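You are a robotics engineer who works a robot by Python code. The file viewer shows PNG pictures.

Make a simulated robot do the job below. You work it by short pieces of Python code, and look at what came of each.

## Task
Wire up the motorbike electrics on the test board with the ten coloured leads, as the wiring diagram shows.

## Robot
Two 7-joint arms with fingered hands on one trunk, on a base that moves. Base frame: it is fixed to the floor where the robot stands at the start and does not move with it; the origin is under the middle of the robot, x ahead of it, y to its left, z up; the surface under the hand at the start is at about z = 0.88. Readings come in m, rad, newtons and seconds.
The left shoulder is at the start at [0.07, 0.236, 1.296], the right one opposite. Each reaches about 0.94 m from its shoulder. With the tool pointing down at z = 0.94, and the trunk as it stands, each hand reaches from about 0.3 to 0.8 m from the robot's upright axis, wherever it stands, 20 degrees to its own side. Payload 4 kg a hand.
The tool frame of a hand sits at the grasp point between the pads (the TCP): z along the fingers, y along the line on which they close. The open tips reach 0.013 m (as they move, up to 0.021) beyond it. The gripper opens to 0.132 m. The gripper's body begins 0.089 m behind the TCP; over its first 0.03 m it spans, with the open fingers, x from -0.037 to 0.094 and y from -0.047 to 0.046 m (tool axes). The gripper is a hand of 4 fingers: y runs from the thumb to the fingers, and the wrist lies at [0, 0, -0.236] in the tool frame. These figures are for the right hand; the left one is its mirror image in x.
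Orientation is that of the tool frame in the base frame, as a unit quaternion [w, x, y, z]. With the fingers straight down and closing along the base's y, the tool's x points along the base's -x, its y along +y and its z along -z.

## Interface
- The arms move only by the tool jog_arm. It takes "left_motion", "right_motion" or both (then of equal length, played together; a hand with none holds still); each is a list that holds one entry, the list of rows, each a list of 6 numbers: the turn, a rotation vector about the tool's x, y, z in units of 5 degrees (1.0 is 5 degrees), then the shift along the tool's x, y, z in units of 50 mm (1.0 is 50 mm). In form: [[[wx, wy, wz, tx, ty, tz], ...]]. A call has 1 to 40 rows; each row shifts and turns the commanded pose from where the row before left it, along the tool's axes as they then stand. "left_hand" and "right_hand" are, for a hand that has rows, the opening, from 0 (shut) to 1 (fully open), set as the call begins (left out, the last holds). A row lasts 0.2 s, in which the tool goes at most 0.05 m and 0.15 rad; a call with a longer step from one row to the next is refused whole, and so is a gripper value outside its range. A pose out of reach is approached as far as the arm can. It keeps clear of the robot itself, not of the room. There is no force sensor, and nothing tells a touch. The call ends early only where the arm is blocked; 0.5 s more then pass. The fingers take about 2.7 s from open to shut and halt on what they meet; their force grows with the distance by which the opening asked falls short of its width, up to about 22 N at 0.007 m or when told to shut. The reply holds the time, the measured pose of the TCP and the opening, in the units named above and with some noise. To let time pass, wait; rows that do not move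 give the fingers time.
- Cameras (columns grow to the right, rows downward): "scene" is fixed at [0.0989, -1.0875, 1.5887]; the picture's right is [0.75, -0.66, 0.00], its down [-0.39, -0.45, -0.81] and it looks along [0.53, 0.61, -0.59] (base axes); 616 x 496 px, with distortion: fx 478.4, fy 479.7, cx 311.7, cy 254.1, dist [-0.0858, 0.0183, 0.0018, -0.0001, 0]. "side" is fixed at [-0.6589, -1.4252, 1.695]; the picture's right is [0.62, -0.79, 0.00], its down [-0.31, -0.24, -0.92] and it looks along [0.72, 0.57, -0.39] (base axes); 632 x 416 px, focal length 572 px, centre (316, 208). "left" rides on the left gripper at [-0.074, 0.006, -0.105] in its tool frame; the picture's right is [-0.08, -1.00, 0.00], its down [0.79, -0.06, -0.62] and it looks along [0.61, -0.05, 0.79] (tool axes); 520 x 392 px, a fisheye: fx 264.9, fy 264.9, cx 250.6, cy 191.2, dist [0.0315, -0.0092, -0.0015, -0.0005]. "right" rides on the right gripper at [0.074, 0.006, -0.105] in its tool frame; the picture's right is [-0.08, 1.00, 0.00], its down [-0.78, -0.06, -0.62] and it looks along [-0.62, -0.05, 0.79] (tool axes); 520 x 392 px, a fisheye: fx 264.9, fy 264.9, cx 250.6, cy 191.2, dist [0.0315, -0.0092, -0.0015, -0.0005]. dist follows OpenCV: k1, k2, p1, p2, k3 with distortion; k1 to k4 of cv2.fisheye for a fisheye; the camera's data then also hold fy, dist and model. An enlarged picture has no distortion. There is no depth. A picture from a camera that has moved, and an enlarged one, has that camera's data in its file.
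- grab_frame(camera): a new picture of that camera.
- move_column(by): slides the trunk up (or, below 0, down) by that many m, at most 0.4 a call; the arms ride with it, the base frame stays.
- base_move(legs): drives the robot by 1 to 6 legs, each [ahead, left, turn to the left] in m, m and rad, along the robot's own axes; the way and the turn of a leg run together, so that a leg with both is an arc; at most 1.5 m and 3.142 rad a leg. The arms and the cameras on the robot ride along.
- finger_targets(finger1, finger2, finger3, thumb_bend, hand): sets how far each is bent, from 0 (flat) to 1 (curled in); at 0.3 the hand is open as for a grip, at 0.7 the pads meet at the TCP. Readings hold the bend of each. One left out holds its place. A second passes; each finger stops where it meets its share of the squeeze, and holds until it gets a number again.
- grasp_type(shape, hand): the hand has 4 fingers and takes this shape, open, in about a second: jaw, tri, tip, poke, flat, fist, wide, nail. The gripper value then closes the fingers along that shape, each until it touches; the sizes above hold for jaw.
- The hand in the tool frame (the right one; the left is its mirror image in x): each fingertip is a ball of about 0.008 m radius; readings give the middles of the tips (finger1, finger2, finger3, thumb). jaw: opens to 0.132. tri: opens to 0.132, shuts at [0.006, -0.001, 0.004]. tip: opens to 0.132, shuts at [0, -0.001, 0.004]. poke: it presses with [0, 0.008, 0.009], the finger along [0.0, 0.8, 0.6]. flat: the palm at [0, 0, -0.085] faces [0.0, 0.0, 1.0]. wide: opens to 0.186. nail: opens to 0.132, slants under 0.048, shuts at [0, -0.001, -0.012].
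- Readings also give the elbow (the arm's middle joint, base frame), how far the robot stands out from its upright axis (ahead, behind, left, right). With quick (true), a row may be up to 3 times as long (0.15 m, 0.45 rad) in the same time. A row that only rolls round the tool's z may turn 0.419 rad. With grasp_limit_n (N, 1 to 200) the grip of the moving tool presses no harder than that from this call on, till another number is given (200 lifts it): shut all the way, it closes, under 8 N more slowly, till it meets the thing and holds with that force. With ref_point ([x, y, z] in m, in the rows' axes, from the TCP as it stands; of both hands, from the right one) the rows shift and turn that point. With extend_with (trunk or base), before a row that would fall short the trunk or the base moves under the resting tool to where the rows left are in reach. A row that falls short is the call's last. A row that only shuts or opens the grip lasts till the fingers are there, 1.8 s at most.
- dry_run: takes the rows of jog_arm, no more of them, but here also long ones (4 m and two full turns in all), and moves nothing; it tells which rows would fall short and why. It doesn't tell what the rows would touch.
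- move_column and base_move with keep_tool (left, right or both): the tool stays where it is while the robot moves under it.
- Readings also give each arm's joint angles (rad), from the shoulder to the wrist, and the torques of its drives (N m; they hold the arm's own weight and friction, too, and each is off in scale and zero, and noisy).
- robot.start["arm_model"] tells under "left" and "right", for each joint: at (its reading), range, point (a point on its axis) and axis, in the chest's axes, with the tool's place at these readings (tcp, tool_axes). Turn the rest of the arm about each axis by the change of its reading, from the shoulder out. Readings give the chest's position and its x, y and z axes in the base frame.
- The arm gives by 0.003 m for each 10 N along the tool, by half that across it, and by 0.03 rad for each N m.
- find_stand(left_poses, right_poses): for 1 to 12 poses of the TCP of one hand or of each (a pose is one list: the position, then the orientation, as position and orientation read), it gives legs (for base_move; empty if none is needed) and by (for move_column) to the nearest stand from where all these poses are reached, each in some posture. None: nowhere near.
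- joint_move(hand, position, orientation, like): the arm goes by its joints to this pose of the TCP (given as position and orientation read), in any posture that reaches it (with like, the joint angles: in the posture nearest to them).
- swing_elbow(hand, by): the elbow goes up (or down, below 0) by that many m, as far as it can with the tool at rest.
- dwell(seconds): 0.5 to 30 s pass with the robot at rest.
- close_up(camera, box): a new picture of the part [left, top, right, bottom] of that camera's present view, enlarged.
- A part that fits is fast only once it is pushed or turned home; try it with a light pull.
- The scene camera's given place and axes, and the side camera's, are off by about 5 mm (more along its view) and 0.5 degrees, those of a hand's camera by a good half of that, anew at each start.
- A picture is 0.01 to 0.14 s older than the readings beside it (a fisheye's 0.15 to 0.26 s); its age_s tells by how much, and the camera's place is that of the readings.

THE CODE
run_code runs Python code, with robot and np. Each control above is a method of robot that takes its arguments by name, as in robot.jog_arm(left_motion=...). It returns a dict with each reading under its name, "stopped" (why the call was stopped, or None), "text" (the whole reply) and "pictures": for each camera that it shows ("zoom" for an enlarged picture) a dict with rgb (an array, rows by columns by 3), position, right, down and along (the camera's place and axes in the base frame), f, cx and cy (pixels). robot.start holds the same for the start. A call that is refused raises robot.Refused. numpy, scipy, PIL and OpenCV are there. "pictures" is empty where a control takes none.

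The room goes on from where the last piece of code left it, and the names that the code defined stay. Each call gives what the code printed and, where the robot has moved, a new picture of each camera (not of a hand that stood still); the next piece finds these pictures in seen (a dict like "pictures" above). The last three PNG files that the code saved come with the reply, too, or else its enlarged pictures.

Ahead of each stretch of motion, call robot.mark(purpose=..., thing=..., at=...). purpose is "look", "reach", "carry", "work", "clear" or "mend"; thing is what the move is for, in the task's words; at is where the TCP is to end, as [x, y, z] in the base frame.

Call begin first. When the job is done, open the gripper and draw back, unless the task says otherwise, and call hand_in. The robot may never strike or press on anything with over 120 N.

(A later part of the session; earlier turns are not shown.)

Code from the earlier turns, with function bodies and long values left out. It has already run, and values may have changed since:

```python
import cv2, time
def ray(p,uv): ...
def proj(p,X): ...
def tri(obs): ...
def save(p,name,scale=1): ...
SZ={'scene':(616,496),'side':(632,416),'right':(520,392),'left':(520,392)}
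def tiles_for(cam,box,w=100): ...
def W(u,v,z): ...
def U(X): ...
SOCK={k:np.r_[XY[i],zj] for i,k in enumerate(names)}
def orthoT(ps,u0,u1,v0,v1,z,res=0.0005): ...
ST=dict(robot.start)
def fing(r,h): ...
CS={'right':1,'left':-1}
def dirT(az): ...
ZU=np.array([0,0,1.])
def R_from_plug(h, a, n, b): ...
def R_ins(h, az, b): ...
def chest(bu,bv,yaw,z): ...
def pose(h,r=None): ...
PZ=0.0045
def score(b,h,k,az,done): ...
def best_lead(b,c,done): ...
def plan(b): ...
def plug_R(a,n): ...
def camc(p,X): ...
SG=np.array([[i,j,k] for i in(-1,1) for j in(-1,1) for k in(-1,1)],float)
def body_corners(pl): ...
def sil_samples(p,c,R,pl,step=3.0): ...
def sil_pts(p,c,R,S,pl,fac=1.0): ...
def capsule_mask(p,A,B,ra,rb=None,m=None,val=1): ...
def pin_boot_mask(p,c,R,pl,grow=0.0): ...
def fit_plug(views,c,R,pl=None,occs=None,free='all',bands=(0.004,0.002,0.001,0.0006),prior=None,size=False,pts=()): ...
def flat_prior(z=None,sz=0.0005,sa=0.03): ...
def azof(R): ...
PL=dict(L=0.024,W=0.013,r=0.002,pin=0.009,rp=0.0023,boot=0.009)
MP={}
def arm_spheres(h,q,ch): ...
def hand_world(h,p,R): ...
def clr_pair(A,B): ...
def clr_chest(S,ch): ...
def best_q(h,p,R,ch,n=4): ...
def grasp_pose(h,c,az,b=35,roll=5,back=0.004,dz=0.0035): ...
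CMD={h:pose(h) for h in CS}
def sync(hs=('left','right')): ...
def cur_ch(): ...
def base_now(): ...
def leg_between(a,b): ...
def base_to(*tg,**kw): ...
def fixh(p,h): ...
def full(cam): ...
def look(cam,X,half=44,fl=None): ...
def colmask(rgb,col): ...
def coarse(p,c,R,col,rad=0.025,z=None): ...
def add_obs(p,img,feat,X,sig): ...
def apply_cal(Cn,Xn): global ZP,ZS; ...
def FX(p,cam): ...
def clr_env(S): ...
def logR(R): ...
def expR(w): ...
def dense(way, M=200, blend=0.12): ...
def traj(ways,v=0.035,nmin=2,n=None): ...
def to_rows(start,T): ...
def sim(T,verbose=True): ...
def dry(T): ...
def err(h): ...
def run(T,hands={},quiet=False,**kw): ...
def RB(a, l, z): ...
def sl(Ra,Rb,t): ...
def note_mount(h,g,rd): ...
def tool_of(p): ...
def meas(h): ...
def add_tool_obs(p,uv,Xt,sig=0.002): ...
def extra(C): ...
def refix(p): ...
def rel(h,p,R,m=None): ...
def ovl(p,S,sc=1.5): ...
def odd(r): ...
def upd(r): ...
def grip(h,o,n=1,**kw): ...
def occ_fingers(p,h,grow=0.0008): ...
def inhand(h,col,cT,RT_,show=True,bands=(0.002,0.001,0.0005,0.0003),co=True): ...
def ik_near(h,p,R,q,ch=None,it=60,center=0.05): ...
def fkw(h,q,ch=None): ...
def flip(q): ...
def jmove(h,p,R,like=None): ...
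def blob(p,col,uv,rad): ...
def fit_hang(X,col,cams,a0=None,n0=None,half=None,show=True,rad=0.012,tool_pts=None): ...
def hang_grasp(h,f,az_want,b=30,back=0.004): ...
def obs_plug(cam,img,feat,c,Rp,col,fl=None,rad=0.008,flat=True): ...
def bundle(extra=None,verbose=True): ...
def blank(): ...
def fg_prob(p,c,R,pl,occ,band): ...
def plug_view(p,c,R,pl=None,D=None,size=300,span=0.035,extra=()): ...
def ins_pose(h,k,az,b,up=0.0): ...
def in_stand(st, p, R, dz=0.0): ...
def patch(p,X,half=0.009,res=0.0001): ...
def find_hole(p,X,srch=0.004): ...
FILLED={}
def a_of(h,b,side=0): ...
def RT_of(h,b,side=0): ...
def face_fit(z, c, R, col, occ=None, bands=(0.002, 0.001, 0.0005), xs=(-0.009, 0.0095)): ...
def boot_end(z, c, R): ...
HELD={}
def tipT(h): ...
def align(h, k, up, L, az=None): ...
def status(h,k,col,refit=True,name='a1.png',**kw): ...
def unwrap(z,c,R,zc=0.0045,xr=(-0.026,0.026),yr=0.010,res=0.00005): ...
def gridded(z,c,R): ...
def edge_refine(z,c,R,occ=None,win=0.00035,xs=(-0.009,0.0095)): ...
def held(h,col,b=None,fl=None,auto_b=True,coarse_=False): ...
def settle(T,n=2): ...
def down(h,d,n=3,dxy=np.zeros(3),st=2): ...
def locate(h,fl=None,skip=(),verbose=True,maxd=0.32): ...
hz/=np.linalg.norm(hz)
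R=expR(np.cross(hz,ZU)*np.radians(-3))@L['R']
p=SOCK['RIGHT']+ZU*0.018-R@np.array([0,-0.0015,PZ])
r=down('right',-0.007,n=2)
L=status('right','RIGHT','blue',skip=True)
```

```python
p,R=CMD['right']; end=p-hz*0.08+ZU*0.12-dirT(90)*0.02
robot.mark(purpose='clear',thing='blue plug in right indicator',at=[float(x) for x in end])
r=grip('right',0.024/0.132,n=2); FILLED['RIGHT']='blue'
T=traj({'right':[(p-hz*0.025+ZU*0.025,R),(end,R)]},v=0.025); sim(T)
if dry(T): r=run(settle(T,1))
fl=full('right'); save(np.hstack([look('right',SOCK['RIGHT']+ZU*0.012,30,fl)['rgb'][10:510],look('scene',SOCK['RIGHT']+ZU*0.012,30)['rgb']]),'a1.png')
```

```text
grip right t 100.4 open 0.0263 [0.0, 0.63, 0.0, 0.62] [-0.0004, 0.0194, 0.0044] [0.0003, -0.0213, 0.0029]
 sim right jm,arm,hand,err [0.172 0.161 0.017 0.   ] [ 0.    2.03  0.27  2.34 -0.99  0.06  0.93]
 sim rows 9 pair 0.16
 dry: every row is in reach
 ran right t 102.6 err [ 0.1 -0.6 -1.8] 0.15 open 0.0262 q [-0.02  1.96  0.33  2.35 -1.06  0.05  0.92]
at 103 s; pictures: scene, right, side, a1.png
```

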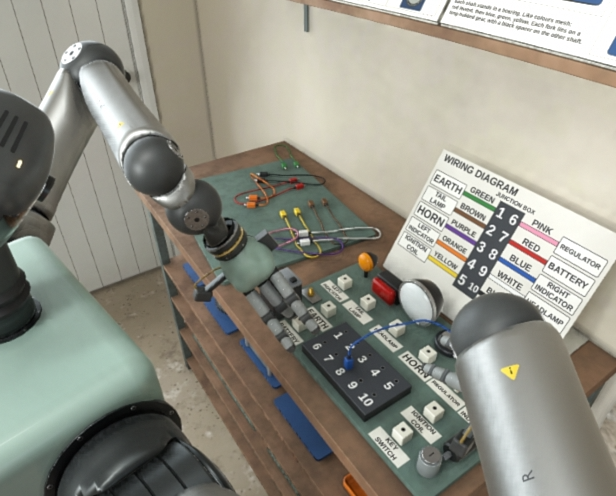

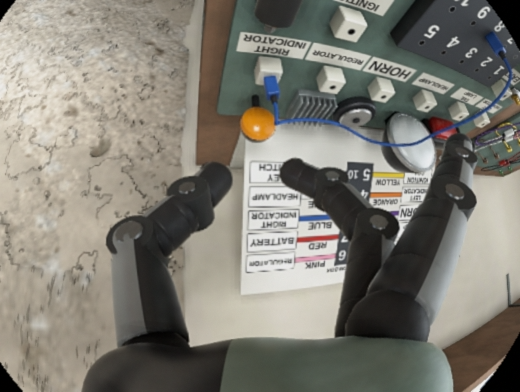

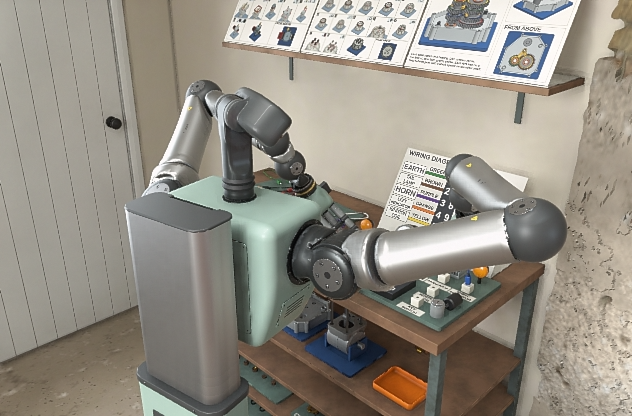

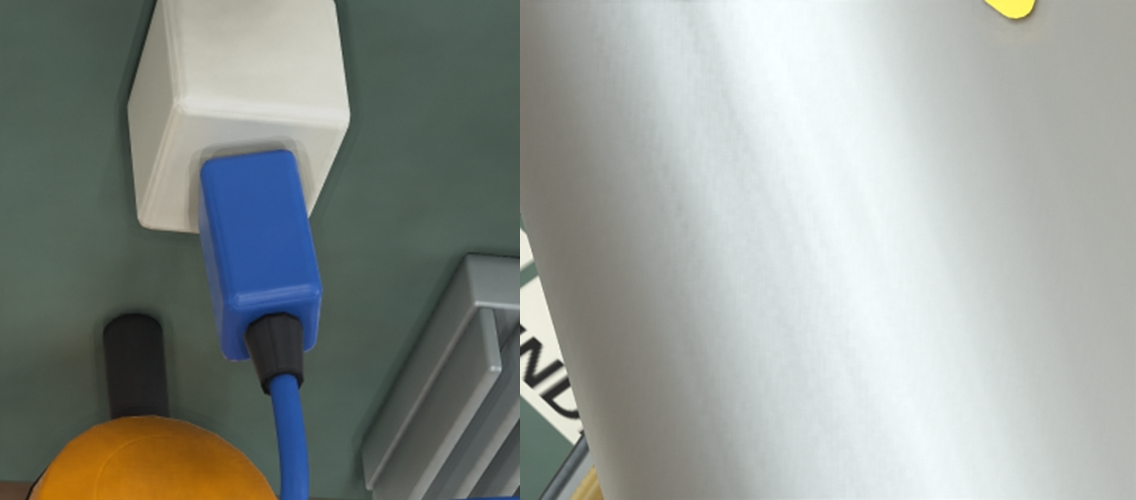

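```python
Ts=[FX(t,'scene') for t in tiles_for('scene',[225,145,345,225],70)]
save(orthoT(Ts,0.66,1.06,-0.1,0.3,0.894,0.0005),'a1.png')
```

```text
at 103 s; pictures: a1.png
```

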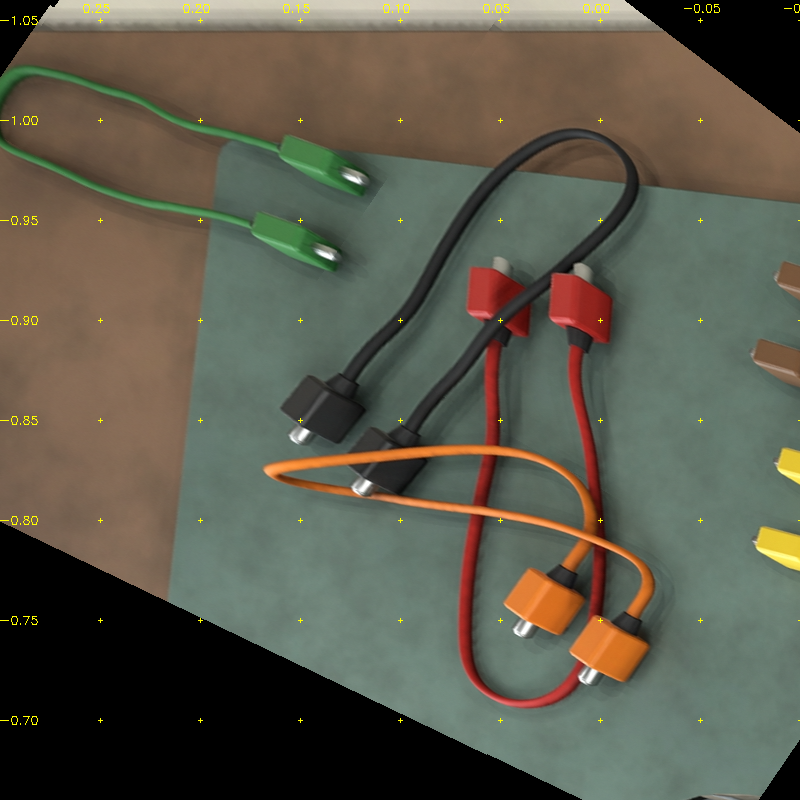

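```python
MIR={'right':1,'left':-1}; OTH={'right':'left','left':'right'}
QS={'left':np.array([1.6,0.4,-1.7,1.9,-1.0,-0.1,0.5]),'right':np.array([1.6,0.4,-1.7,1.9,-1.0,-0.1,0.5])}
def ik_good(h,p,R,ch):
    best=None
    for s in (QS[h],np.array([2.2,0.5,-2.0,1.7,-1.0,0.6,0.5]),np.array([1.2,0.7,-1.4,1.4,-1.0,0.5,-1.0]),np.array([1.2,0.7,-1.4,1.4,-1.0,0.5,2.0])):
        q,e,m=ik_near(h,p,R,s,ch,it=44)
        if e<1e-3 and q[1]<1.5:
            m=min(m,(q[3]-0.3)*0.6,(clr_env(arm_spheres(h,q,ch))-0.02)*8)
            if best is None or m>best[0]: best=(m,q)
            if m>0.25: break
    return best or (-1,None)
def SB(st,a,l,z): return W(st[0],st[1],0)+dirT(st[2])*a+dirT(st[2]+90)*l+ZU*z
def top_pose(h,st,tilt=35,z=1.34): return SB(st,0.50,-0.08*MIR[h],z),R_ins(h,st[2]+50*MIR[h],tilt)
for cz in (1.38,1.44):
    st=(0.17,0.0,0); ch_=chest(*st,cz); print(cz)
    for h in ('right',):
        print(' top',ik_good(h,*top_pose(h,st),ch_))
        for az in (-10,20,50,80,100): m,q=ik_good(h,SB(st,0.53,0.04,0.98),R_ins(h,az,30),ch_); print(' low',az,round(m,2),q)
        m,q=ik_good(h,SB(st,0.53,0.04,1.02),R_ins(h,50,50),ch_); print(' rel',round(m,2),q)
        c,Rp=MP['orange'][0]
        for bv in (-0.1,0.0,0.1):
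            for b in (75,90,105): m,q=ik_good(h,*grasp_pose(h,c,143,b=b,roll=0),chest(0.17,bv,0,cz)); print(' pick',bv,b,round(m,2),q)
blank()
```

```text
1.38
 top (np.float64(0.3116393754490747), array([ 2.1916,  0.8454, -1.5918,  2.1302, -1.1544,  0.2901,  0.6153]))
 low -10 0.18 [ 1.6227 -0.0764 -2.0241  1.6401 -1.2838 -0.4721  1.924 ]
 low 20 0.35 [ 1.4248  0.2549 -1.7891  1.8015 -1.1144 -0.6707  1.0885]
 low 50 0.57 [ 1.3264  0.4522 -1.672   1.808  -0.8993 -0.4585  0.2872]
 low 80 0.6 [ 1.3595  0.4673 -1.6819  1.6506 -0.8685 -0.0651 -0.2914]
 low 100 0.55 [ 1.42    0.389  -1.7438  1.4746 -0.9137  0.2085 -0.6415]
 rel 0.5 [ 1.1326  0.6891 -1.5969  2.0149 -0.4364 -0.5913 -0.0955]
 pick -0.1 75 -1 None
 pick -0.1 90 -1 None
 pick -0.1 105 0.04 [ 0.8934 -0.3629 -0.7523  0.6312 -0.9124 -1.4141  0.738 ]
 pick 0.0 75 0.15 [ 1.4252 -0.212  -2.2773  0.5512 -1.0428  0.7349  1.5924]
 pick 0.0 90 0.26 [ 1.404  -0.1103 -1.9272  0.815  -1.2109  0.1074  1.6199]
 pick 0.0 105 0.19 [ 1.3811 -0.1303 -1.8959  0.9633 -1.2722 -0.241   1.7785]
 pick 0.1 75 0.29 [ 1.4289  0.0886 -2.0297  0.7797 -1.1753  0.484   1.4044]
 pick 0.1 90 0.29 [ 1.439   0.178  -1.9239  1.1059 -1.1773  0.0509  1.6064]
 pick 0.1 105 0.24 [ 1.4298  0.1544 -1.9297  1.2694 -1.2239 -0.276   1.7897]
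1.44
 top (np.float64(0.30714889246993726), array([ 2.0458,  0.8753, -1.5914,  2.2061, -1.1206,  0.142 ,  0.5992]))
 low -10 0.39 [ 0.4957  0.0533 -0.8728  1.5839 -0.924  -1.6147  0.3789]
 low 20 0.46 [ 1.2093  0.2831 -1.7125  1.6967 -1.0048 -0.8019  0.8428]
 low 50 0.68 [ 1.1809  0.4415 -1.6663  1.7053 -0.7876 -0.5091  0.117 ]
 low 80 0.66 [ 1.2387  0.4373 -1.688   1.5429 -0.8024 -0.0999 -0.4115]
 low 100 0.6 [ 1.3062  0.3498 -1.7521  1.359  -0.8696  0.1759 -0.7446]
 rel 0.61 [ 1.0138  0.6624 -1.6361  1.9031 -0.2698 -0.5597 -0.2715]
 pick -0.1 75 -1 None
 pick -0.1 90 -1 None
 pick -0.1 105 0.03 [ 0.7739 -0.3714 -0.8067  0.6006 -0.3429 -1.351   0.2359]
 pick 0.0 75 -1 None
 pick 0.0 90 0.14 [ 1.2593 -0.2098 -1.9361  0.5385 -1.1578  0.09    1.4687]
 pick 0.0 105 0.29 [ 0.8381 -0.1135 -0.9115  0.7996 -1.1307 -1.2204  0.9609]
 pick 0.1 75 0.13 [ 1.306  -0.0395 -2.1734  0.5183 -1.0782  0.6044  1.3574]
 pick 0.1 90 0.27 [ 1.2485  0.1341 -1.7615  0.8929 -1.1918 -0.1031  1.4152]
 pick 0.1 105 0.25 [ 1.2014  0.1495 -1.7245  1.0865 -1.2158 -0.4855  1.5705]
at 103 s; pictures: none, as the robot has not moved
```

```python
c,Rp=MP['orange'][0]; pg,Rg=grasp_pose('right',c,143,b=85,roll=0,back=0.002,dz=0.0028)
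robot.mark(purpose='reach',thing='orange lead',at=[float(x) for x in pg])
r=upd(robot.move_column(by=float(1.38-ST['chest position'][2])))
r=base_to((0.10,-0.3,4),(0.165,0.10,0))
def wait_pose(h): st=base_now(); return SB(st,0.46,-0.24*MIR[h],1.06),R_ins(h,st[2]+40*MIR[h],30)
T=traj({'left':[wait_pose('left')]}); sim(T)
if dry(T):
    r=run(T)
    hov=(pg+ZU*0.06,Rg); m,q=ik_good('right',*hov,cur_ch()); print(m,q)
    jmove('right',*hov,q)
```

```text
base [ 0.174  0.094 -0.07 ] None t 110.1
 sim left jm,arm,hand,err [0.03  0.275 0.164 0.004] [ 1.34  1.36 -1.49  2.32 -0.97 -0.24  0.16]
 sim rows 12 pair 0.163
 dry: every row is in reach
 ran left t 113.0 err [-1.3  3.6 -2.1] 0.35 open 0.0401 q [ 1.49  1.37 -1.66  2.33 -0.94 -0.24  0.16]
0.27228517902230776 [ 1.5865  0.1933 -1.9754  1.1814 -1.1938  0.2516  1.6592]
jmove None 118.1 [1.571, 0.215, -1.927, 1.204, -1.229, 0.211, 1.655] [0.7591 0.0229 0.9632]
at 118 s; pictures: scene, right, left, side
```

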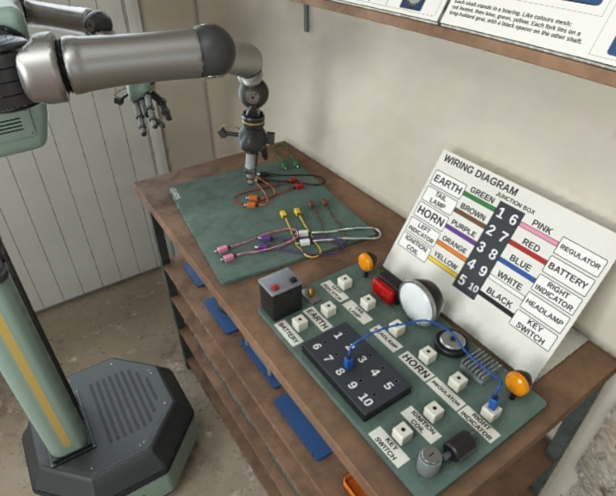

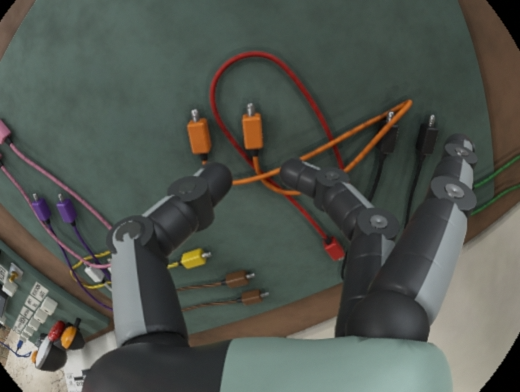

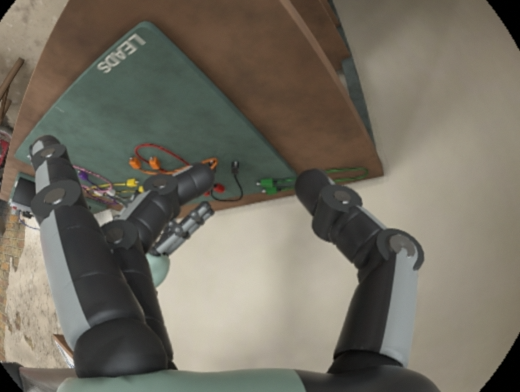

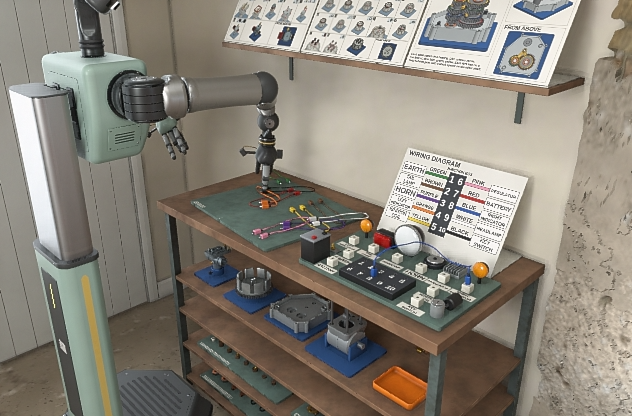

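```python
r=upd(robot.dwell(seconds=0.5))
def fit_flat(h,col,c,Rp,rad=0.008):
    fl=full(h); z=look(h,c,44,fl); c1,_=coarse(z,c,Rp,col,rad,z=ZP); f=fit_plug([z],c1,Rp,prior=flat_prior(ZP,0.0007,0.04),bands=(0.002,0.001,0.0005))
    print(' flat',np.round(U(f['c']),4),'az',round(azof(f['R']),1),'pitch',round(np.degrees(np.arcsin(f['R'][2,0])),1),f['med'],f['cov']); return f,z,fl
def pick_view(h,fl,c,p,R,w=0.05,res=0.0002,yt=0.0195):
    u=U(c); z=look(h,c,90,fl); im=orthoT([z],u[0]-w,u[0]+w,u[1]-w,u[1]+w,ZP-0.0045,res)
    for y,r_ in ((yt-0.001,0.008),(-yt-0.001,0.009)):
        x=U(p+R@[0,y,PZ]); cv2.circle(im,(int((u[1]+w-x[1])/res),int((u[0]+w-x[0])/res)),int(r_/res),(255,255,255),1,cv2.LINE_AA)
    return im
f,z,fl=fit_flat('right','orange',*MP['orange'][1]); pg,Rg=grasp_pose('right',f['c'],azof(f['R']),b=85,roll=0,back=0.004,dz=0.0045)
save(np.hstack([plug_view(z,f['c'],f['R'],size=500,span=0.035),pick_view('right',fl,f['c'],pg,Rg)[:500,:500]]),'a1.png')
```

```text
flat [ 0.7341 -0.0093  0.8959] az 144.1 pitch 1.1 [0.23] [0.75]
at 119 s; pictures: scene, side, a1.png
```

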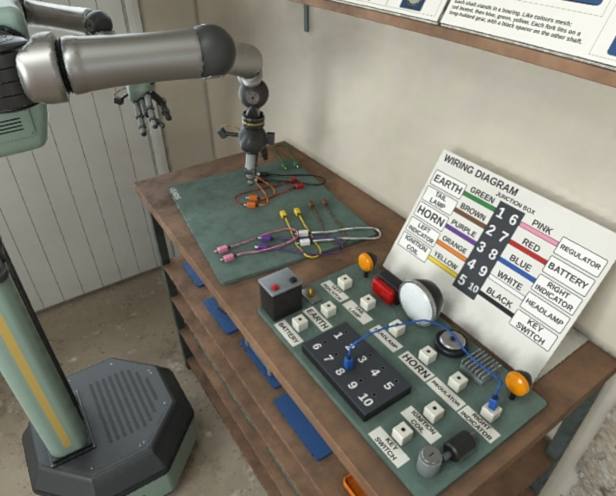

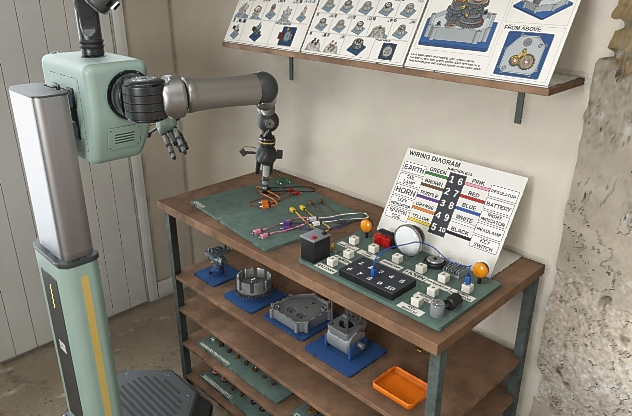

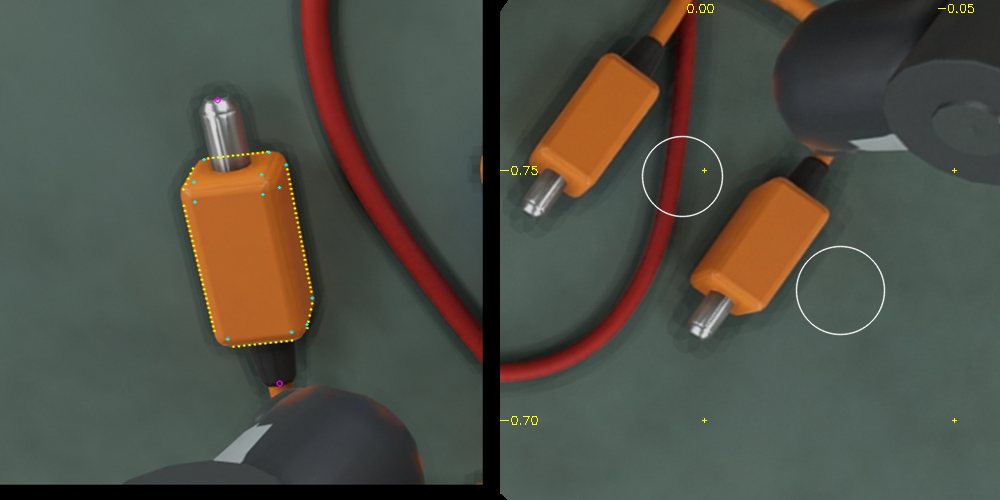

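```python
def pick_down(h,f,fl,col,b=85,back=0.003,dz=0.003,op=0.021):
    pg,Rg=grasp_pose(h,f['c'],azof(f['R']),b=b,roll=0,back=back,dz=dz); tg=rel(h,pg,Rg,tool_of(fl))
    T=settle(traj({h:[(tg[0]+ZU*0.022,tg[1]),tg]},v=0.016)); sim(T,False)
    if not dry(T): return None
    r=run(T,hands={h:op/0.132})
    fl=full(h); pm,Rm=tool_of(fl); z=look(h,f['c'],56,fl); g=fit_plug([z],f['c'],f['R'],prior=flat_prior(ZP,0.001,0.04),bands=(0.002,0.001,0.0005),occs=[occ_fingers(z,h)])
    pin=(pm+Rm@[0,-0.001,PZ]-g['c'])@plug_R(g['R'][:,0],ZU)*1000; print(' pinch in plug axes',np.round(pin,1),g['med'],g['cov'],'tq',ST[h+'_joint torques'])
    save(plug_view(z,g['c'],g['R'],size=360,span=0.035),'a1.png'); return pin
pin=pick_down('right',f,fl,'orange',back=0.004,dz=0.0038,op=0.0195)
if pin is not None and abs(pin[1])<2 and pin[2]<5.5 and -8<pin[0]<2:
    r=grip('right',0.0); save(look('right',f['c'],60)['rgb'][60:460,60:460],'a2.png')
```

```text
dry: every row is in reach
 ran right t 120.7 err [0.7 0.8 0.6] 0.28 open 0.0201 q [ 1.48  0.3  -1.95  1.28 -1.14  0.11  1.62]
 pinch in plug axes [-3.4  0.   4.6] [0.35] [0.76] tq [19.76, -0.14, 7.76, -1.64, 0.15, -0.2, 0.03]
 grip right t 121.8 open 0.0078 [0.05, 0.67, 0.06, 0.69] [-0.0003, 0.0138, 0.0049] [-0.0001, -0.0113, 0.0028]
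at 122 s; pictures: scene, right, side, a1.png, a2.png
```

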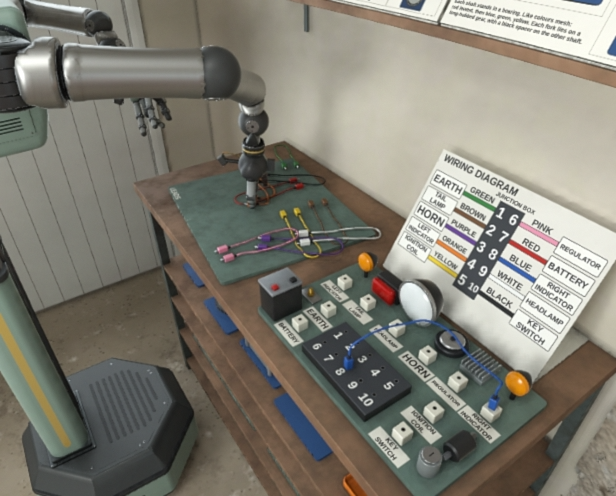

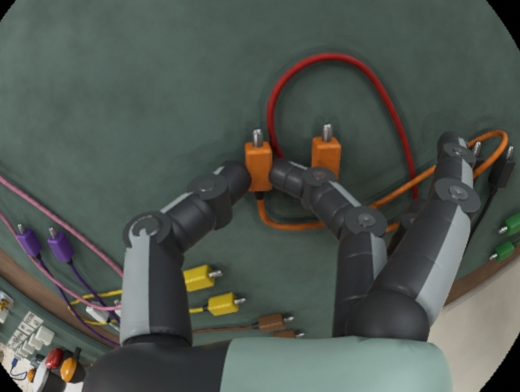

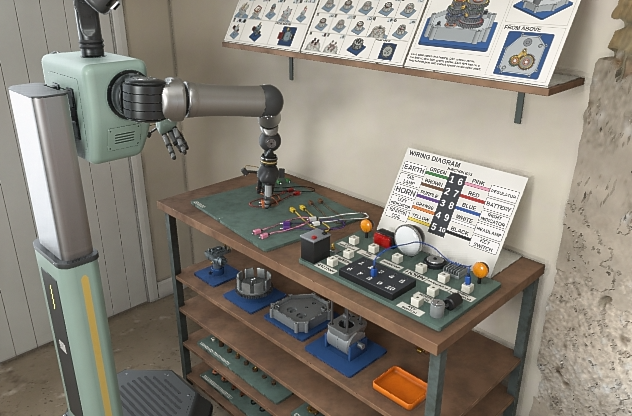

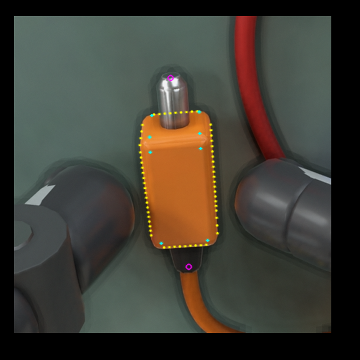

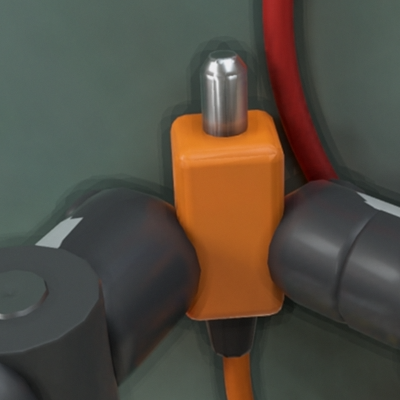

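```python
def lift(h,col,k,z=1.34,tilt=35,up=0.16,via=None):
    st=base_now(); p,R=CMD[h]; top=top_pose(h,st,tilt,z)
    w=[(p+ZU*up+(top[0]-p)*[0.12,0.12,0],sl(R,top[1],0.15))] if via is None else via
    T=traj({h:w+[top]},v=0.035); rep,pair=sim(T)
    if dry(T) and pair>0.02 and rep[h][1]>0.02:
        robot.mark(purpose='carry',thing=col+' lead',at=[float(x) for x in top[0]]); r=run(T); r=upd(robot.dwell(seconds=2.5)); fing(r,h)
lift('right','orange','4')
```

```text
sim right jm,arm,hand,err [0.259 0.112 0.015 0.   ] [ 2.23  0.84 -1.63  2.13 -1.13  0.3   0.62]
 sim rows 22 pair 0.187
 dry: every row is in reach
 ran right t 126.8 err [ 0.9 -1.1  0.1] 0.14 open 0.0073 q [ 2.23  0.84 -1.62  2.14 -1.13  0.3   0.63]
right 129.4 0.0073 tip [0.27, 0.67, 0.26, 0.69] [[0.023, 0.0781, 0.0047], [-0.0003, 0.0138, 0.0049], [-0.0242, 0.0795, 0.0034], [0.0003, -0.0101, 0.0031]]
at 130 s; pictures: scene, right, side
```

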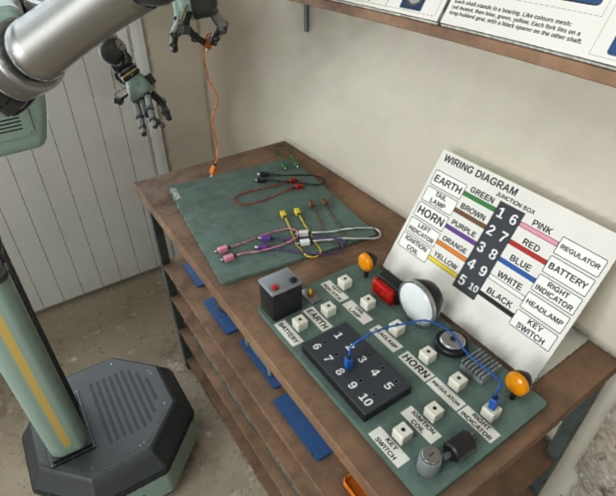

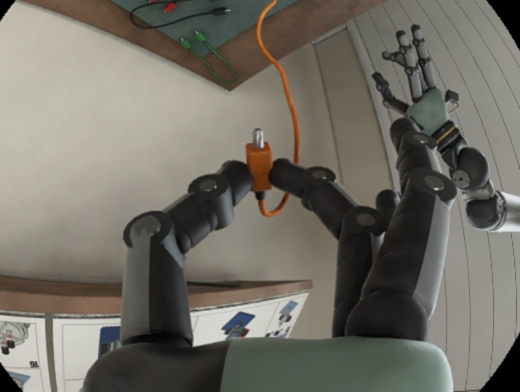

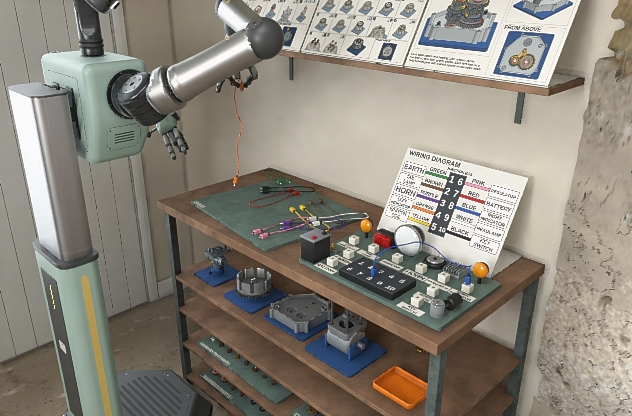

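```python
def find_blob(v,col,X,rad,size=0.0055):
    m=colmask(v['rgb'],col); pxm=v['f']/camc(v,X)[2]; k=max(3,int(2*size*pxm*0.75)|1); op=cv2.morphologyEx(m.astype(np.uint8),cv2.MORPH_OPEN,cv2.getStructuringElement(cv2.MORPH_ELLIPSE,(k,k)))
    n,lab,stt,cen=cv2.connectedComponentsWithStats(op); u0=proj(v,X); best=None
    for i in range(1,n):
        A=stt[i,4]/pxm**2/(0.013*0.024); d=np.linalg.norm(cen[i]-u0)/pxm/rad
        if 0.35<A<2.2 and d<1:
            sc=d+abs(np.log(A/1.1))*0.3
            if best is None or sc<best[0]: best=(sc,cen[i],(lab==i))
    return None if best is None else best[1:]
def hang_search(col,X,cams,rad=0.07,maxtilt=60):
    obs=[]
    for cam in cams:
        fl=full(cam); d=np.linalg.norm(X-fl['position']); u=proj(fl,X); W_,H_=SZ[cam]
        if not(-20<u[0]<W_+20 and -20<u[1]<H_+20): print(' out of',cam); continue
        v=look(cam,X,np.clip(1.4*rad*fl['f']/d+15,30,150),fl); b=find_blob(v,col,X,rad)
        if b is None: print(' none in',cam); continue
        obs.append((cam,fl,v,b[0]))
    if len(obs)<2: print('too few views'); return None,None
    X,e=tri([(o[2],o[3]) for o in obs])
    while max(e)>5 and len(obs)>2: print(' drop',obs.pop(int(np.argmax(e)))[0],e); X,e=tri([(o[2],o[3]) for o in obs])
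    vs=[];ms=[]
    for cam,fl,v,u in obs:
        v=look(cam,X,30 if cam not in CS else 36,fl); b=find_blob(v,col,X,0.012)
        if b is None: continue
        d=ray(v,b[0]); v=dict(v,position=X-d*((X-v['position'])@d)); vs.append(v); ms.append(b[1])
    res=[]; V=body_corners(dict(PL,r=0.0006)); small=[]
    for v,m in zip(vs,ms):
        u0=proj(v,X); sc=50/(0.04*v['f']/camc(v,X)[2]); M=np.array([[sc,0,25-sc*u0[0]],[0,sc,25-sc*u0[1]]]); small.append((M,cv2.warpAffine(m.astype(np.float32),M,(50,50))))
    for t in np.arange(0,maxtilt+1,10):
        for az in np.linspace(0,360,max(1,int(t*0.6)),endpoint=False):
            a=dirT(az)*np.sin(np.radians(t))-ZU*np.cos(np.radians(t))
            for rl in (0,22,45,67):
                R=plug_R(a,dirT(rl)); s=0
                for v,(M,m) in zip(vs,small):
                    uv=proj(v,V@R.T+X)@M[:,:2].T+M[:,2]; g=np.zeros((50,50),np.uint8); cv2.fillConvexPoly(g,cv2.convexHull(np.int32(uv*16)),255,cv2.LINE_AA,4); s+=((g/255-m)**2).sum()
                res.append((s,R))
    res.sort(key=lambda t:t[0]); fits=[]
    for s,R in res[:5]:
        f=fit_plug(vs,X,R,bands=(0.002,0.001,0.0005)); fits.append((np.mean(f['med'])/max(np.mean(f['cov']),0.1),f))
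    f=min(fits,key=lambda t:t[0])[1]; rep_hang(f,e,[o[0] for o in obs]); save(np.hstack([plug_view(v,f['c'],f['R'],size=240,span=0.028) for v in vs]),'a1.png'); return f,vs
def rep_hang(f,e=None,cams=None):
    a=U(f['R'][:,0]); n=U(f['R'][:,2])
    print(' hang',np.round(U(f['c']),4),cams,e,'tilt',round(np.degrees(np.arccos(-a[2])),1),'toward',round(np.degrees(np.arctan2(a[1],a[0]))),'n az',round(np.degrees(np.arctan2(n[1],n[0]))%90,1),f['med'],f['cov'],'sd',np.round(f['sd'][3:],1))
pm,Rm=pose('right'); fB,vs=hang_search('orange',pm-ZU*0.38+dirT(50)*0.02,['scene','side','left'])
```

```text
hang [0.667  0.0639 0.9933] ['scene', 'side', 'left'] [0.58, 1.4, 1.97] tilt 32.6 toward -159 n az 40.5 [0.29, 0.22, 0.25] [0.78, 0.78, 0.59] sd [0.6 0.4 0.5]
at 130 s; pictures: a1.png
```

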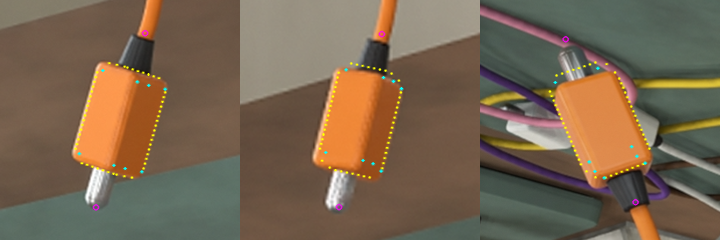

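```python
from scipy.optimize import minimize
NS=96
_sph=np.array([[np.cos(t)*np.cos(s),np.sin(t)*np.cos(s),np.sin(s)] for t in np.radians([15,45,75]) for s in np.radians([12,40])]+[[0.15,0.15,0.977]])
VB=np.array([sg*(np.array([0.010,0.0045,0.0045])+0.002*d) for sg in SG for d in _sph]); _t=np.linspace(0,2*np.pi,10,endpoint=False)
ring=lambda x,r: np.c_[np.full(10,x),r*np.cos(_t),r*np.sin(_t)]
VBOOT=np.vstack([ring(-0.012,0.0039),ring(-0.020,0.0028)]); VPIN=np.vstack([ring(0.012,0.0025),ring(0.0195,0.0025),ring(0.0215,0.001)]); VCAB=np.vstack([ring(-0.020,0.00175),ring(-0.025,0.00175)])
VALL=np.vstack([VB,VBOOT,VPIN,VCAB]); SL=np.cumsum([0,len(VB),len(VBOOT),len(VPIN),len(VCAB)])
def prep(v,X,col,occ=None):
    u0=proj(v,X); sc=NS/(0.056*v['f']/camc(v,X)[2]); M=np.array([[sc,0,NS/2-sc*u0[0]],[0,sc,NS/2-sc*u0[1]]])
    im=cv2.warpAffine(cv2.GaussianBlur(v['rgb'],(0,0),max(0.3,0.25/sc)),M,(NS*2,NS*2),flags=cv2.INTER_LINEAR) if False else cv2.warpAffine(v['rgb'],M*2,(NS*2,NS*2),flags=cv2.INTER_LINEAR)
    hsv=cv2.cvtColor(im,cv2.COLOR_RGB2HSV).astype(float)/255; cm=colmask(im,col); dk=((hsv[...,2]<0.30)&(hsv[...,1]*hsv[...,2]<0.055)).astype(np.float32)
    w=cv2.warpAffine(np.ones(v['rgb'].shape[:2],np.float32) if occ is None else (occ==0).astype(np.float32),M,(NS,NS))
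    rs=lambda x: cv2.resize(x,(NS,NS),interpolation=cv2.INTER_AREA); M=M.copy(); M[:,2]-=0.25
    return dict(v=v,M=M,cm=rs(cm),dk=rs(dk),w=w,black=col=='black')
def paint(P,c,R,off=(0,0)):
    v=P['v']; uv=proj(v,VALL@R.T+c)@P['M'][:,:2].T+P['M'][:,2]+off; parts=[]
    for i in range(4):
        g=np.zeros((NS*2,NS*2),np.uint8); cv2.fillConvexPoly(g,cv2.convexHull(np.int32((uv[SL[i]:SL[i+1]]*2+0.5)*16)),255,cv2.LINE_8,4); parts.append(cv2.resize(g,(NS,NS),interpolation=cv2.INTER_AREA).astype(np.float32)/255)
    B,Bo,Pi,Ca=parts; d=(v['position']-c)@R[:,0]
    if d<-0.012: return np.maximum(B*(1-Bo),Ca),Bo*(1-Ca),Pi*(1-B),B
    return np.maximum(B*(1-Pi*(d>0.012)),Ca*(1-Bo)),Bo*(1-B),Pi,B
def pcost(P,c,R,off=(0,0)):
    col,boot,pin,B=paint(P,c,R,off)
    if P['black']: return (P['w']*(1-pin)*(np.maximum(col,boot)-P['cm'])**2).sum()
    return (P['w']*((col-P['cm'])**2+0.8*boot*(1-2*P['dk']))).sum()
def refine_pose(Ps,c,R,depth=None,it=2):
    # each view gets its own 2-d offset; view 'depth' also its own distance
    offs=np.zeros((len(Ps),2)); dz=0.0
    def cc(i,dz): 
        if i!=depth: return c
        d=c-Ps[i]['v']['position']; return c+d/np.linalg.norm(d)*dz*1e-3
    for _ in range(it):
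        for i,P in enumerate(Ps):
            s=minimize(lambda x:pcost(P,cc(i,x[2]) if i==depth else c,R,x[:2]),np.r_[offs[i],dz][:3 if i==depth else 2],method='Nelder-Mead',options=dict(initial_simplex=np.r_[offs[i],dz][:3 if i==depth else 2]+np.vstack([np.zeros(3),np.diag([1,1,3])])[:4 if i==depth else 3,:3 if i==depth else 2],maxfev=45)); offs[i]=s.x[:2]; dz=s.x[2] if i==depth else dz
        s=minimize(lambda x:sum(pcost(P,cc(i,dz),expR(np.radians(x))@R,offs[i]) for i,P in enumerate(Ps)),np.zeros(3),method='Nelder-Mead',options=dict(initial_simplex=np.vstack([np.zeros(3),np.eye(3)*6]),maxfev=70)); R=expR(np.radians(s.x))@R
    rays=[(P['v'],(proj(P['v'],c)@P['M'][:,:2].T+o)/P['M'][0,0]) for P,o in zip(Ps,offs)]
    return s.fun,R,rays,dz
def orient_search(Ps,X,a0=-ZU,maxtilt=55,top=4,depth=None):
    res=[]; F=plug_R(a0,dirT(7))
    for t in np.arange(0,maxtilt+1,11):
        for az in np.radians(np.linspace(0,360,max(1,int(t*0.5)),endpoint=False)):
            a=F@[np.cos(np.radians(t)),np.sin(np.radians(t))*np.cos(az),np.sin(np.radians(t))*np.sin(az)]
            for rl in (0,22,45,67): R=plug_R(a,dirT(rl)); res.append((sum(pcost(P,X,R) for P in Ps),R))
    res.sort(key=lambda t:t[0]); sel=[]
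    for s,R in res:
        if all(np.degrees(np.arccos(np.clip(R[:,0]@Q[:,0],-1,1)))>14 or np.abs(Q[:,1:].T@R[:,2]).max()<0.97 for Q in sel): sel.append(R)
        if len(sel)>=top: break
    out=sorted([refine_pose(Ps,X,R,depth) for R in sel],key=lambda t:t[0]); print(' cands',[(round(o[0]),round(np.degrees(np.arccos(-o[1][2,0]))),round(np.degrees(np.arctan2(*U(o[1][:,2])[1::-1]))%90)) for o in out]); return out[0]
def show_fit(rays,X,R,name='a1.png',size=240):
    ims=[]
    for v,u in rays: ims.append(plug_view(v,v['position']+ray(v,u)*np.linalg.norm(X-v['position']),R,size=size,span=0.028))
    save(np.hstack(ims),name)
def hang_search(col,X,cams,rad=0.07,maxtilt=55,a0=-ZU):
    obs=[]
    for cam in cams:
        fl=full(cam); d=np.linalg.norm(X-fl['position']); u=proj(fl,X); W_,H_=SZ[cam]
        if not(-20<u[0]<W_+20 and -20<u[1]<H_+20): print(' out of',cam); continue
        v=look(cam,X,np.clip(1.4*rad*fl['f']/d+15,30,150),fl); b=find_blob(v,col,X,rad)
        if b is None: print(' none in',cam); continue
        obs.append((cam,fl,v,b[0]))
    if len(obs)<2: print('too few views'); return None
    X,e=tri([(o[2],o[3]) for o in obs])
    while max(e)>6 and len(obs)>2: print(' drop',obs.pop(int(np.argmax(e)))[0],e); X,e=tri([(o[2],o[3]) for o in obs])
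    Ps=[]; orig=[]
    for cam,fl,v,u in obs:
        v=look(cam,X,30 if cam not in CS else float(np.clip(0.04*265/np.linalg.norm(X-fl['position']),32,70)),fl); b=find_blob(v,col,X,0.012)
        if b is None: continue
        d=ray(v,b[0]); orig.append(v); v=dict(v,position=X-d*((X-v['position'])@d)); Ps.append(prep(v,X,col))
    cost,R,rays,_=orient_search(Ps,X,a0,maxtilt); rays=[(v,u) for v,(_,u) in zip(orig,rays)]; X,e=tri(rays); f=dict(c=X,R=R,rays=rays)
    rep_hang(f,e,[v['cam'] for v in orig]); show_fit(rays,X,R); return f
def rep_hang(f,e=None,cams=None):
    a=U(f['R'][:,0]); n=U(f['R'][:,2])
    print(' hang',np.round(U(f['c']),4),cams,e,'tilt',round(np.degrees(np.arccos(-a[2])),1),'toward',round(np.degrees(np.arctan2(a[1],a[0]))),'n az',round(np.degrees(np.arctan2(n[1],n[0]))%90,1))
t0=time.time(); fB=hang_search('orange',fB['c'],['scene','side','left'],rad=0.03); print(time.time()-t0)
```

```text
cands [(234, 32, 34), (244, 32, 33), (252, 33, 39), (472, 32, 79)]
 hang [0.6679 0.0644 0.9934] ['scene', 'side', 'left'] [0.03, 0.07, 0.07] tilt 31.7 toward -160 n az 33.7
5.929161310195923
at 130 s; pictures: a1.png
```

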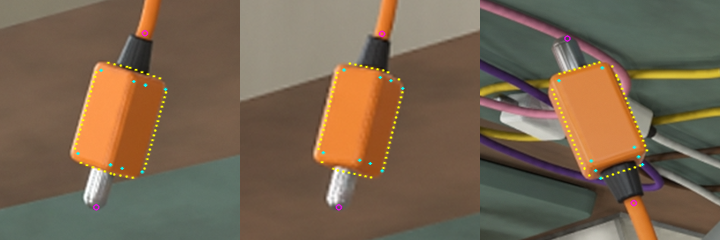

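```python
def hang_pose(h,f,n,b=30,back=0.004,deep=0.001):
    a=f['R'][:,0]; R=R_from_plug(h,a,n,b); return f['c']-a*back-n*deep-R@np.array([0,-0.001,PZ]),R
def choose_face(h,f,b=30):
    ch=cur_ch(); o=OTH[h]; So=np.vstack([arm_spheres(o,np.array(ST[o+'_joint angles']),ch),hand_world(o,*pose(o))]); out=[]
    for n in (f['R'][:,1],-f['R'][:,1],f['R'][:,2],-f['R'][:,2]):
        p,R=hang_pose(h,f,n,b); az=np.degrees(np.arctan2(*U(-n)[1::-1])); 
        if abs(az-base_now()[2]-35*MIR[h])>100: continue
        m,q=ik_good(h,p,R,ch)
        if q is None: continue
        m2,q2=ik_good(h,p+n*0.05,R,ch); S=np.vstack([arm_spheres(h,q,ch),hand_world(h,p,R)]); cp=clr_pair(S,So); ce=clr_env(hand_world(h,p,R))
        out.append((min(m,m2,0.4,cp*6,ce*20)-0.05*np.linalg.norm(logR(R@CMD[h][1].T)),round(az),round(m,2),round(cp,3),round(ce,3),n))
    out.sort(key=lambda t:-t[0]); print(' faces',[o[:5] for o in out]); return out[0][5]
def approach(h,f,col,n=None,b=30,d=0.04,op=0.036,via=True):
    n=choose_face(h,f,b) if n is None else n; pg,Rg=hang_pose(h,f,n,b); a=f['R'][:,0]; pre=(pg+n*d-a*0.004,Rg); p,R=CMD[h]
    w=[(pg+n*0.09-a*0.025,sl(R,Rg,0.85))] if via and np.linalg.norm(p-pg)>0.14 else []
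    T=settle(traj({h:w+[pre]})); rep,pair=sim(T)
    if not(dry(T) and pair>0.015 and rep[h][2]>0.005): return None
    robot.mark(purpose='reach',thing=col+' lead, hanging plug',at=[float(x) for x in pg]); run(T,hands={h:op/0.132}); return n
def close_look(h,f,n,col,others=('scene','side'),use_depth=True):
    X=f['c']; R=plug_R(f['R'][:,0],n); fl=full(h); v=look(h,X,62,fl); b=find_blob(v,col,X,0.02)
    Xh=X if b is None else v['position']+ray(v,b[0])*np.linalg.norm(X-v['position']); v=look(h,Xh,54,fl)
    Ps=[prep(v,Xh,col,occ_fingers(v,h))]; orig=[v]
    for cam in others:
        w=look(cam,Xh,30); b=find_blob(w,col,Xh,0.008)
        if b is None: continue
        d=ray(w,b[0]); orig.append(w); Ps.append(prep(dict(w,position=Xh-d*((Xh-w['position'])@d)),Xh,col))
    cost,R,rays,dz=refine_pose(Ps,Xh,R,0); rays=[(v_,u) for v_,(_,u) in zip(orig,rays)]
    c1=v['position']+ray(v,rays[0][1])*(np.linalg.norm(Xh-v['position'])+dz*1e-3); g=face_fit(v,c1,R,col,bands=(0.001,0.0005)); g=edge_refine(v,g['c'],g['R'])
    dv=ray(v,proj(v,g['c'])); s_=lambda c:(c-v['position'])@dv; ds=[s_(c1),s_(g['c'])]
    if len(rays)>1: Xt,e=tri([(v,proj(v,g['c']))]*5+rays[1:]); ds.append(s_(Xt))
    c=v['position']+dv*np.median(ds); f2=dict(c=c,R=g['R']); rep_hang(f2,np.round(np.array(ds)*1000,1),[w['cam'] for w in orig]); show_fit([(v,proj(v,c))]+rays[1:],c,g['R'])
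    return f2,tool_of(fl)
nB=approach('left',fB,'orange')
if nB is not None: fB2,mt=close_look('left',fB,nB,'orange')
```

```text
faces [(np.float64(0.36822502889876546), -60, np.float64(0.54), np.float64(0.158), np.float64(0.096)), (np.float64(-0.22158275243440817), 34, np.float64(0.23), np.float64(-0.026), np.float64(0.103))]
 sim left jm,arm,hand,err [0.207 0.176 0.103 0.   ] [ 1.34  0.62 -1.61  1.69 -0.97  0.28  0.21]
 sim rows 12 pair 0.175
 dry: every row is in reach
 ran left t 133.0 err [-1.9  4.3 -0.7] 0.17 open 0.0352 q [ 1.38  0.65 -1.66  1.73 -0.93  0.29  0.23]
 hang [0.671  0.0614 0.9932] ['left', 'scene', 'side'] [178.7 160.3 178. ] tilt 32.3 toward -159 n az 32.3
at 133 s; pictures: scene, left, side, a1.png
```

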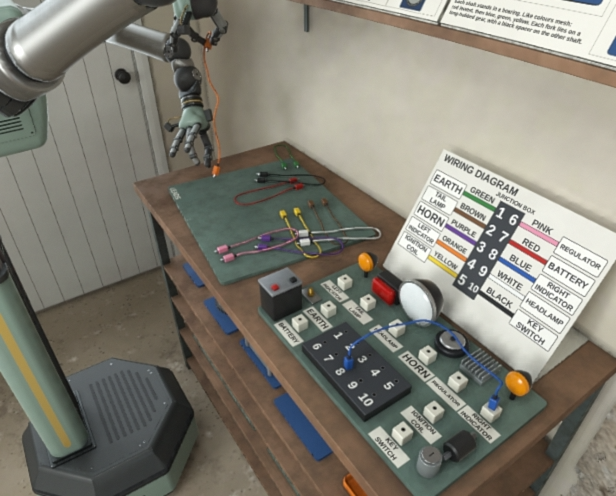

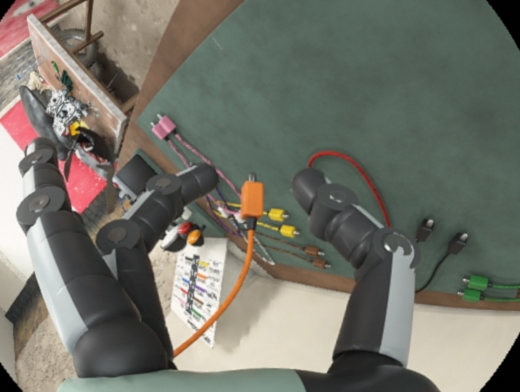

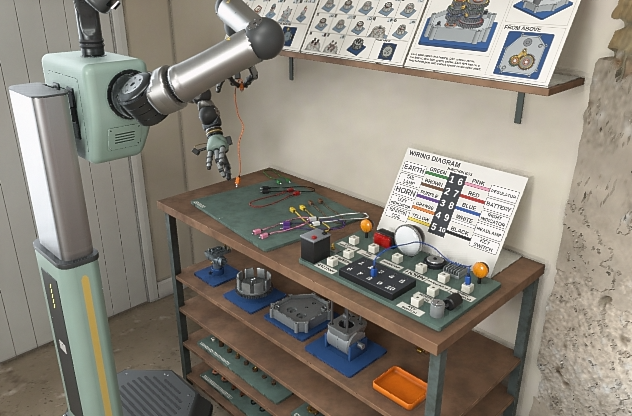

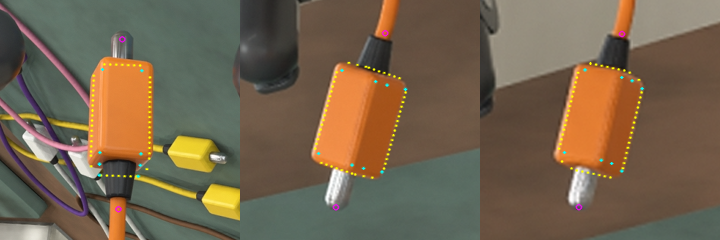

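```python
X=fB2['c']; R=plug_R(fB2['R'][:,0],nB); Ps=[]; orig=[]
for cam in ('left','scene','side'):
    v=look(cam,X,54 if cam=='left' else 30); b=find_blob(v,'orange',X,0.01); d=ray(v,b[0]); orig.append(v); Ps.append(prep(dict(v,position=X-d*((X-v['position'])@d)),X,'orange'))
cost,R2,rays,dz=orient_search(Ps,X,R[:,0],maxtilt=22,top=5,depth=0); print(cost,dz); rep_hang(dict(c=X,R=R2))
ims=[]
for P,(v,u) in zip(Ps,rays):
    c_=v['position']+ray(v,u)*(np.linalg.norm(X-v['position'])+(dz*1e-3 if P is Ps[0] else 0)); col_,boot,pin,B=paint(P,c_,R2); ims.append(cv2.resize((np.dstack([P['cm'],col_,0.5*P['dk']+0.5*boot])*255).astype(np.uint8),(300,300),interpolation=cv2.INTER_NEAREST))
save(np.vstack([np.hstack(ims),np.hstack([plug_view(v,v['position']+ray(v,u)*(np.linalg.norm(X-v['position'])+(dz*1e-3 if i==0 else 0)),R2,size=300,span=0.028) for i,(v,u) in enumerate(rays)])]),'a1.png')
```

```text
cands [(49, 31, 37), (62, 31, 36), (116, 28, 41), (218, 32, 77), (224, 32, 82)]
48.764469146728516 1.7165988386631232
 hang [0.671  0.0614 0.9932] None None tilt 31.3 toward -160 n az 36.9
at 133 s; pictures: a1.png
```

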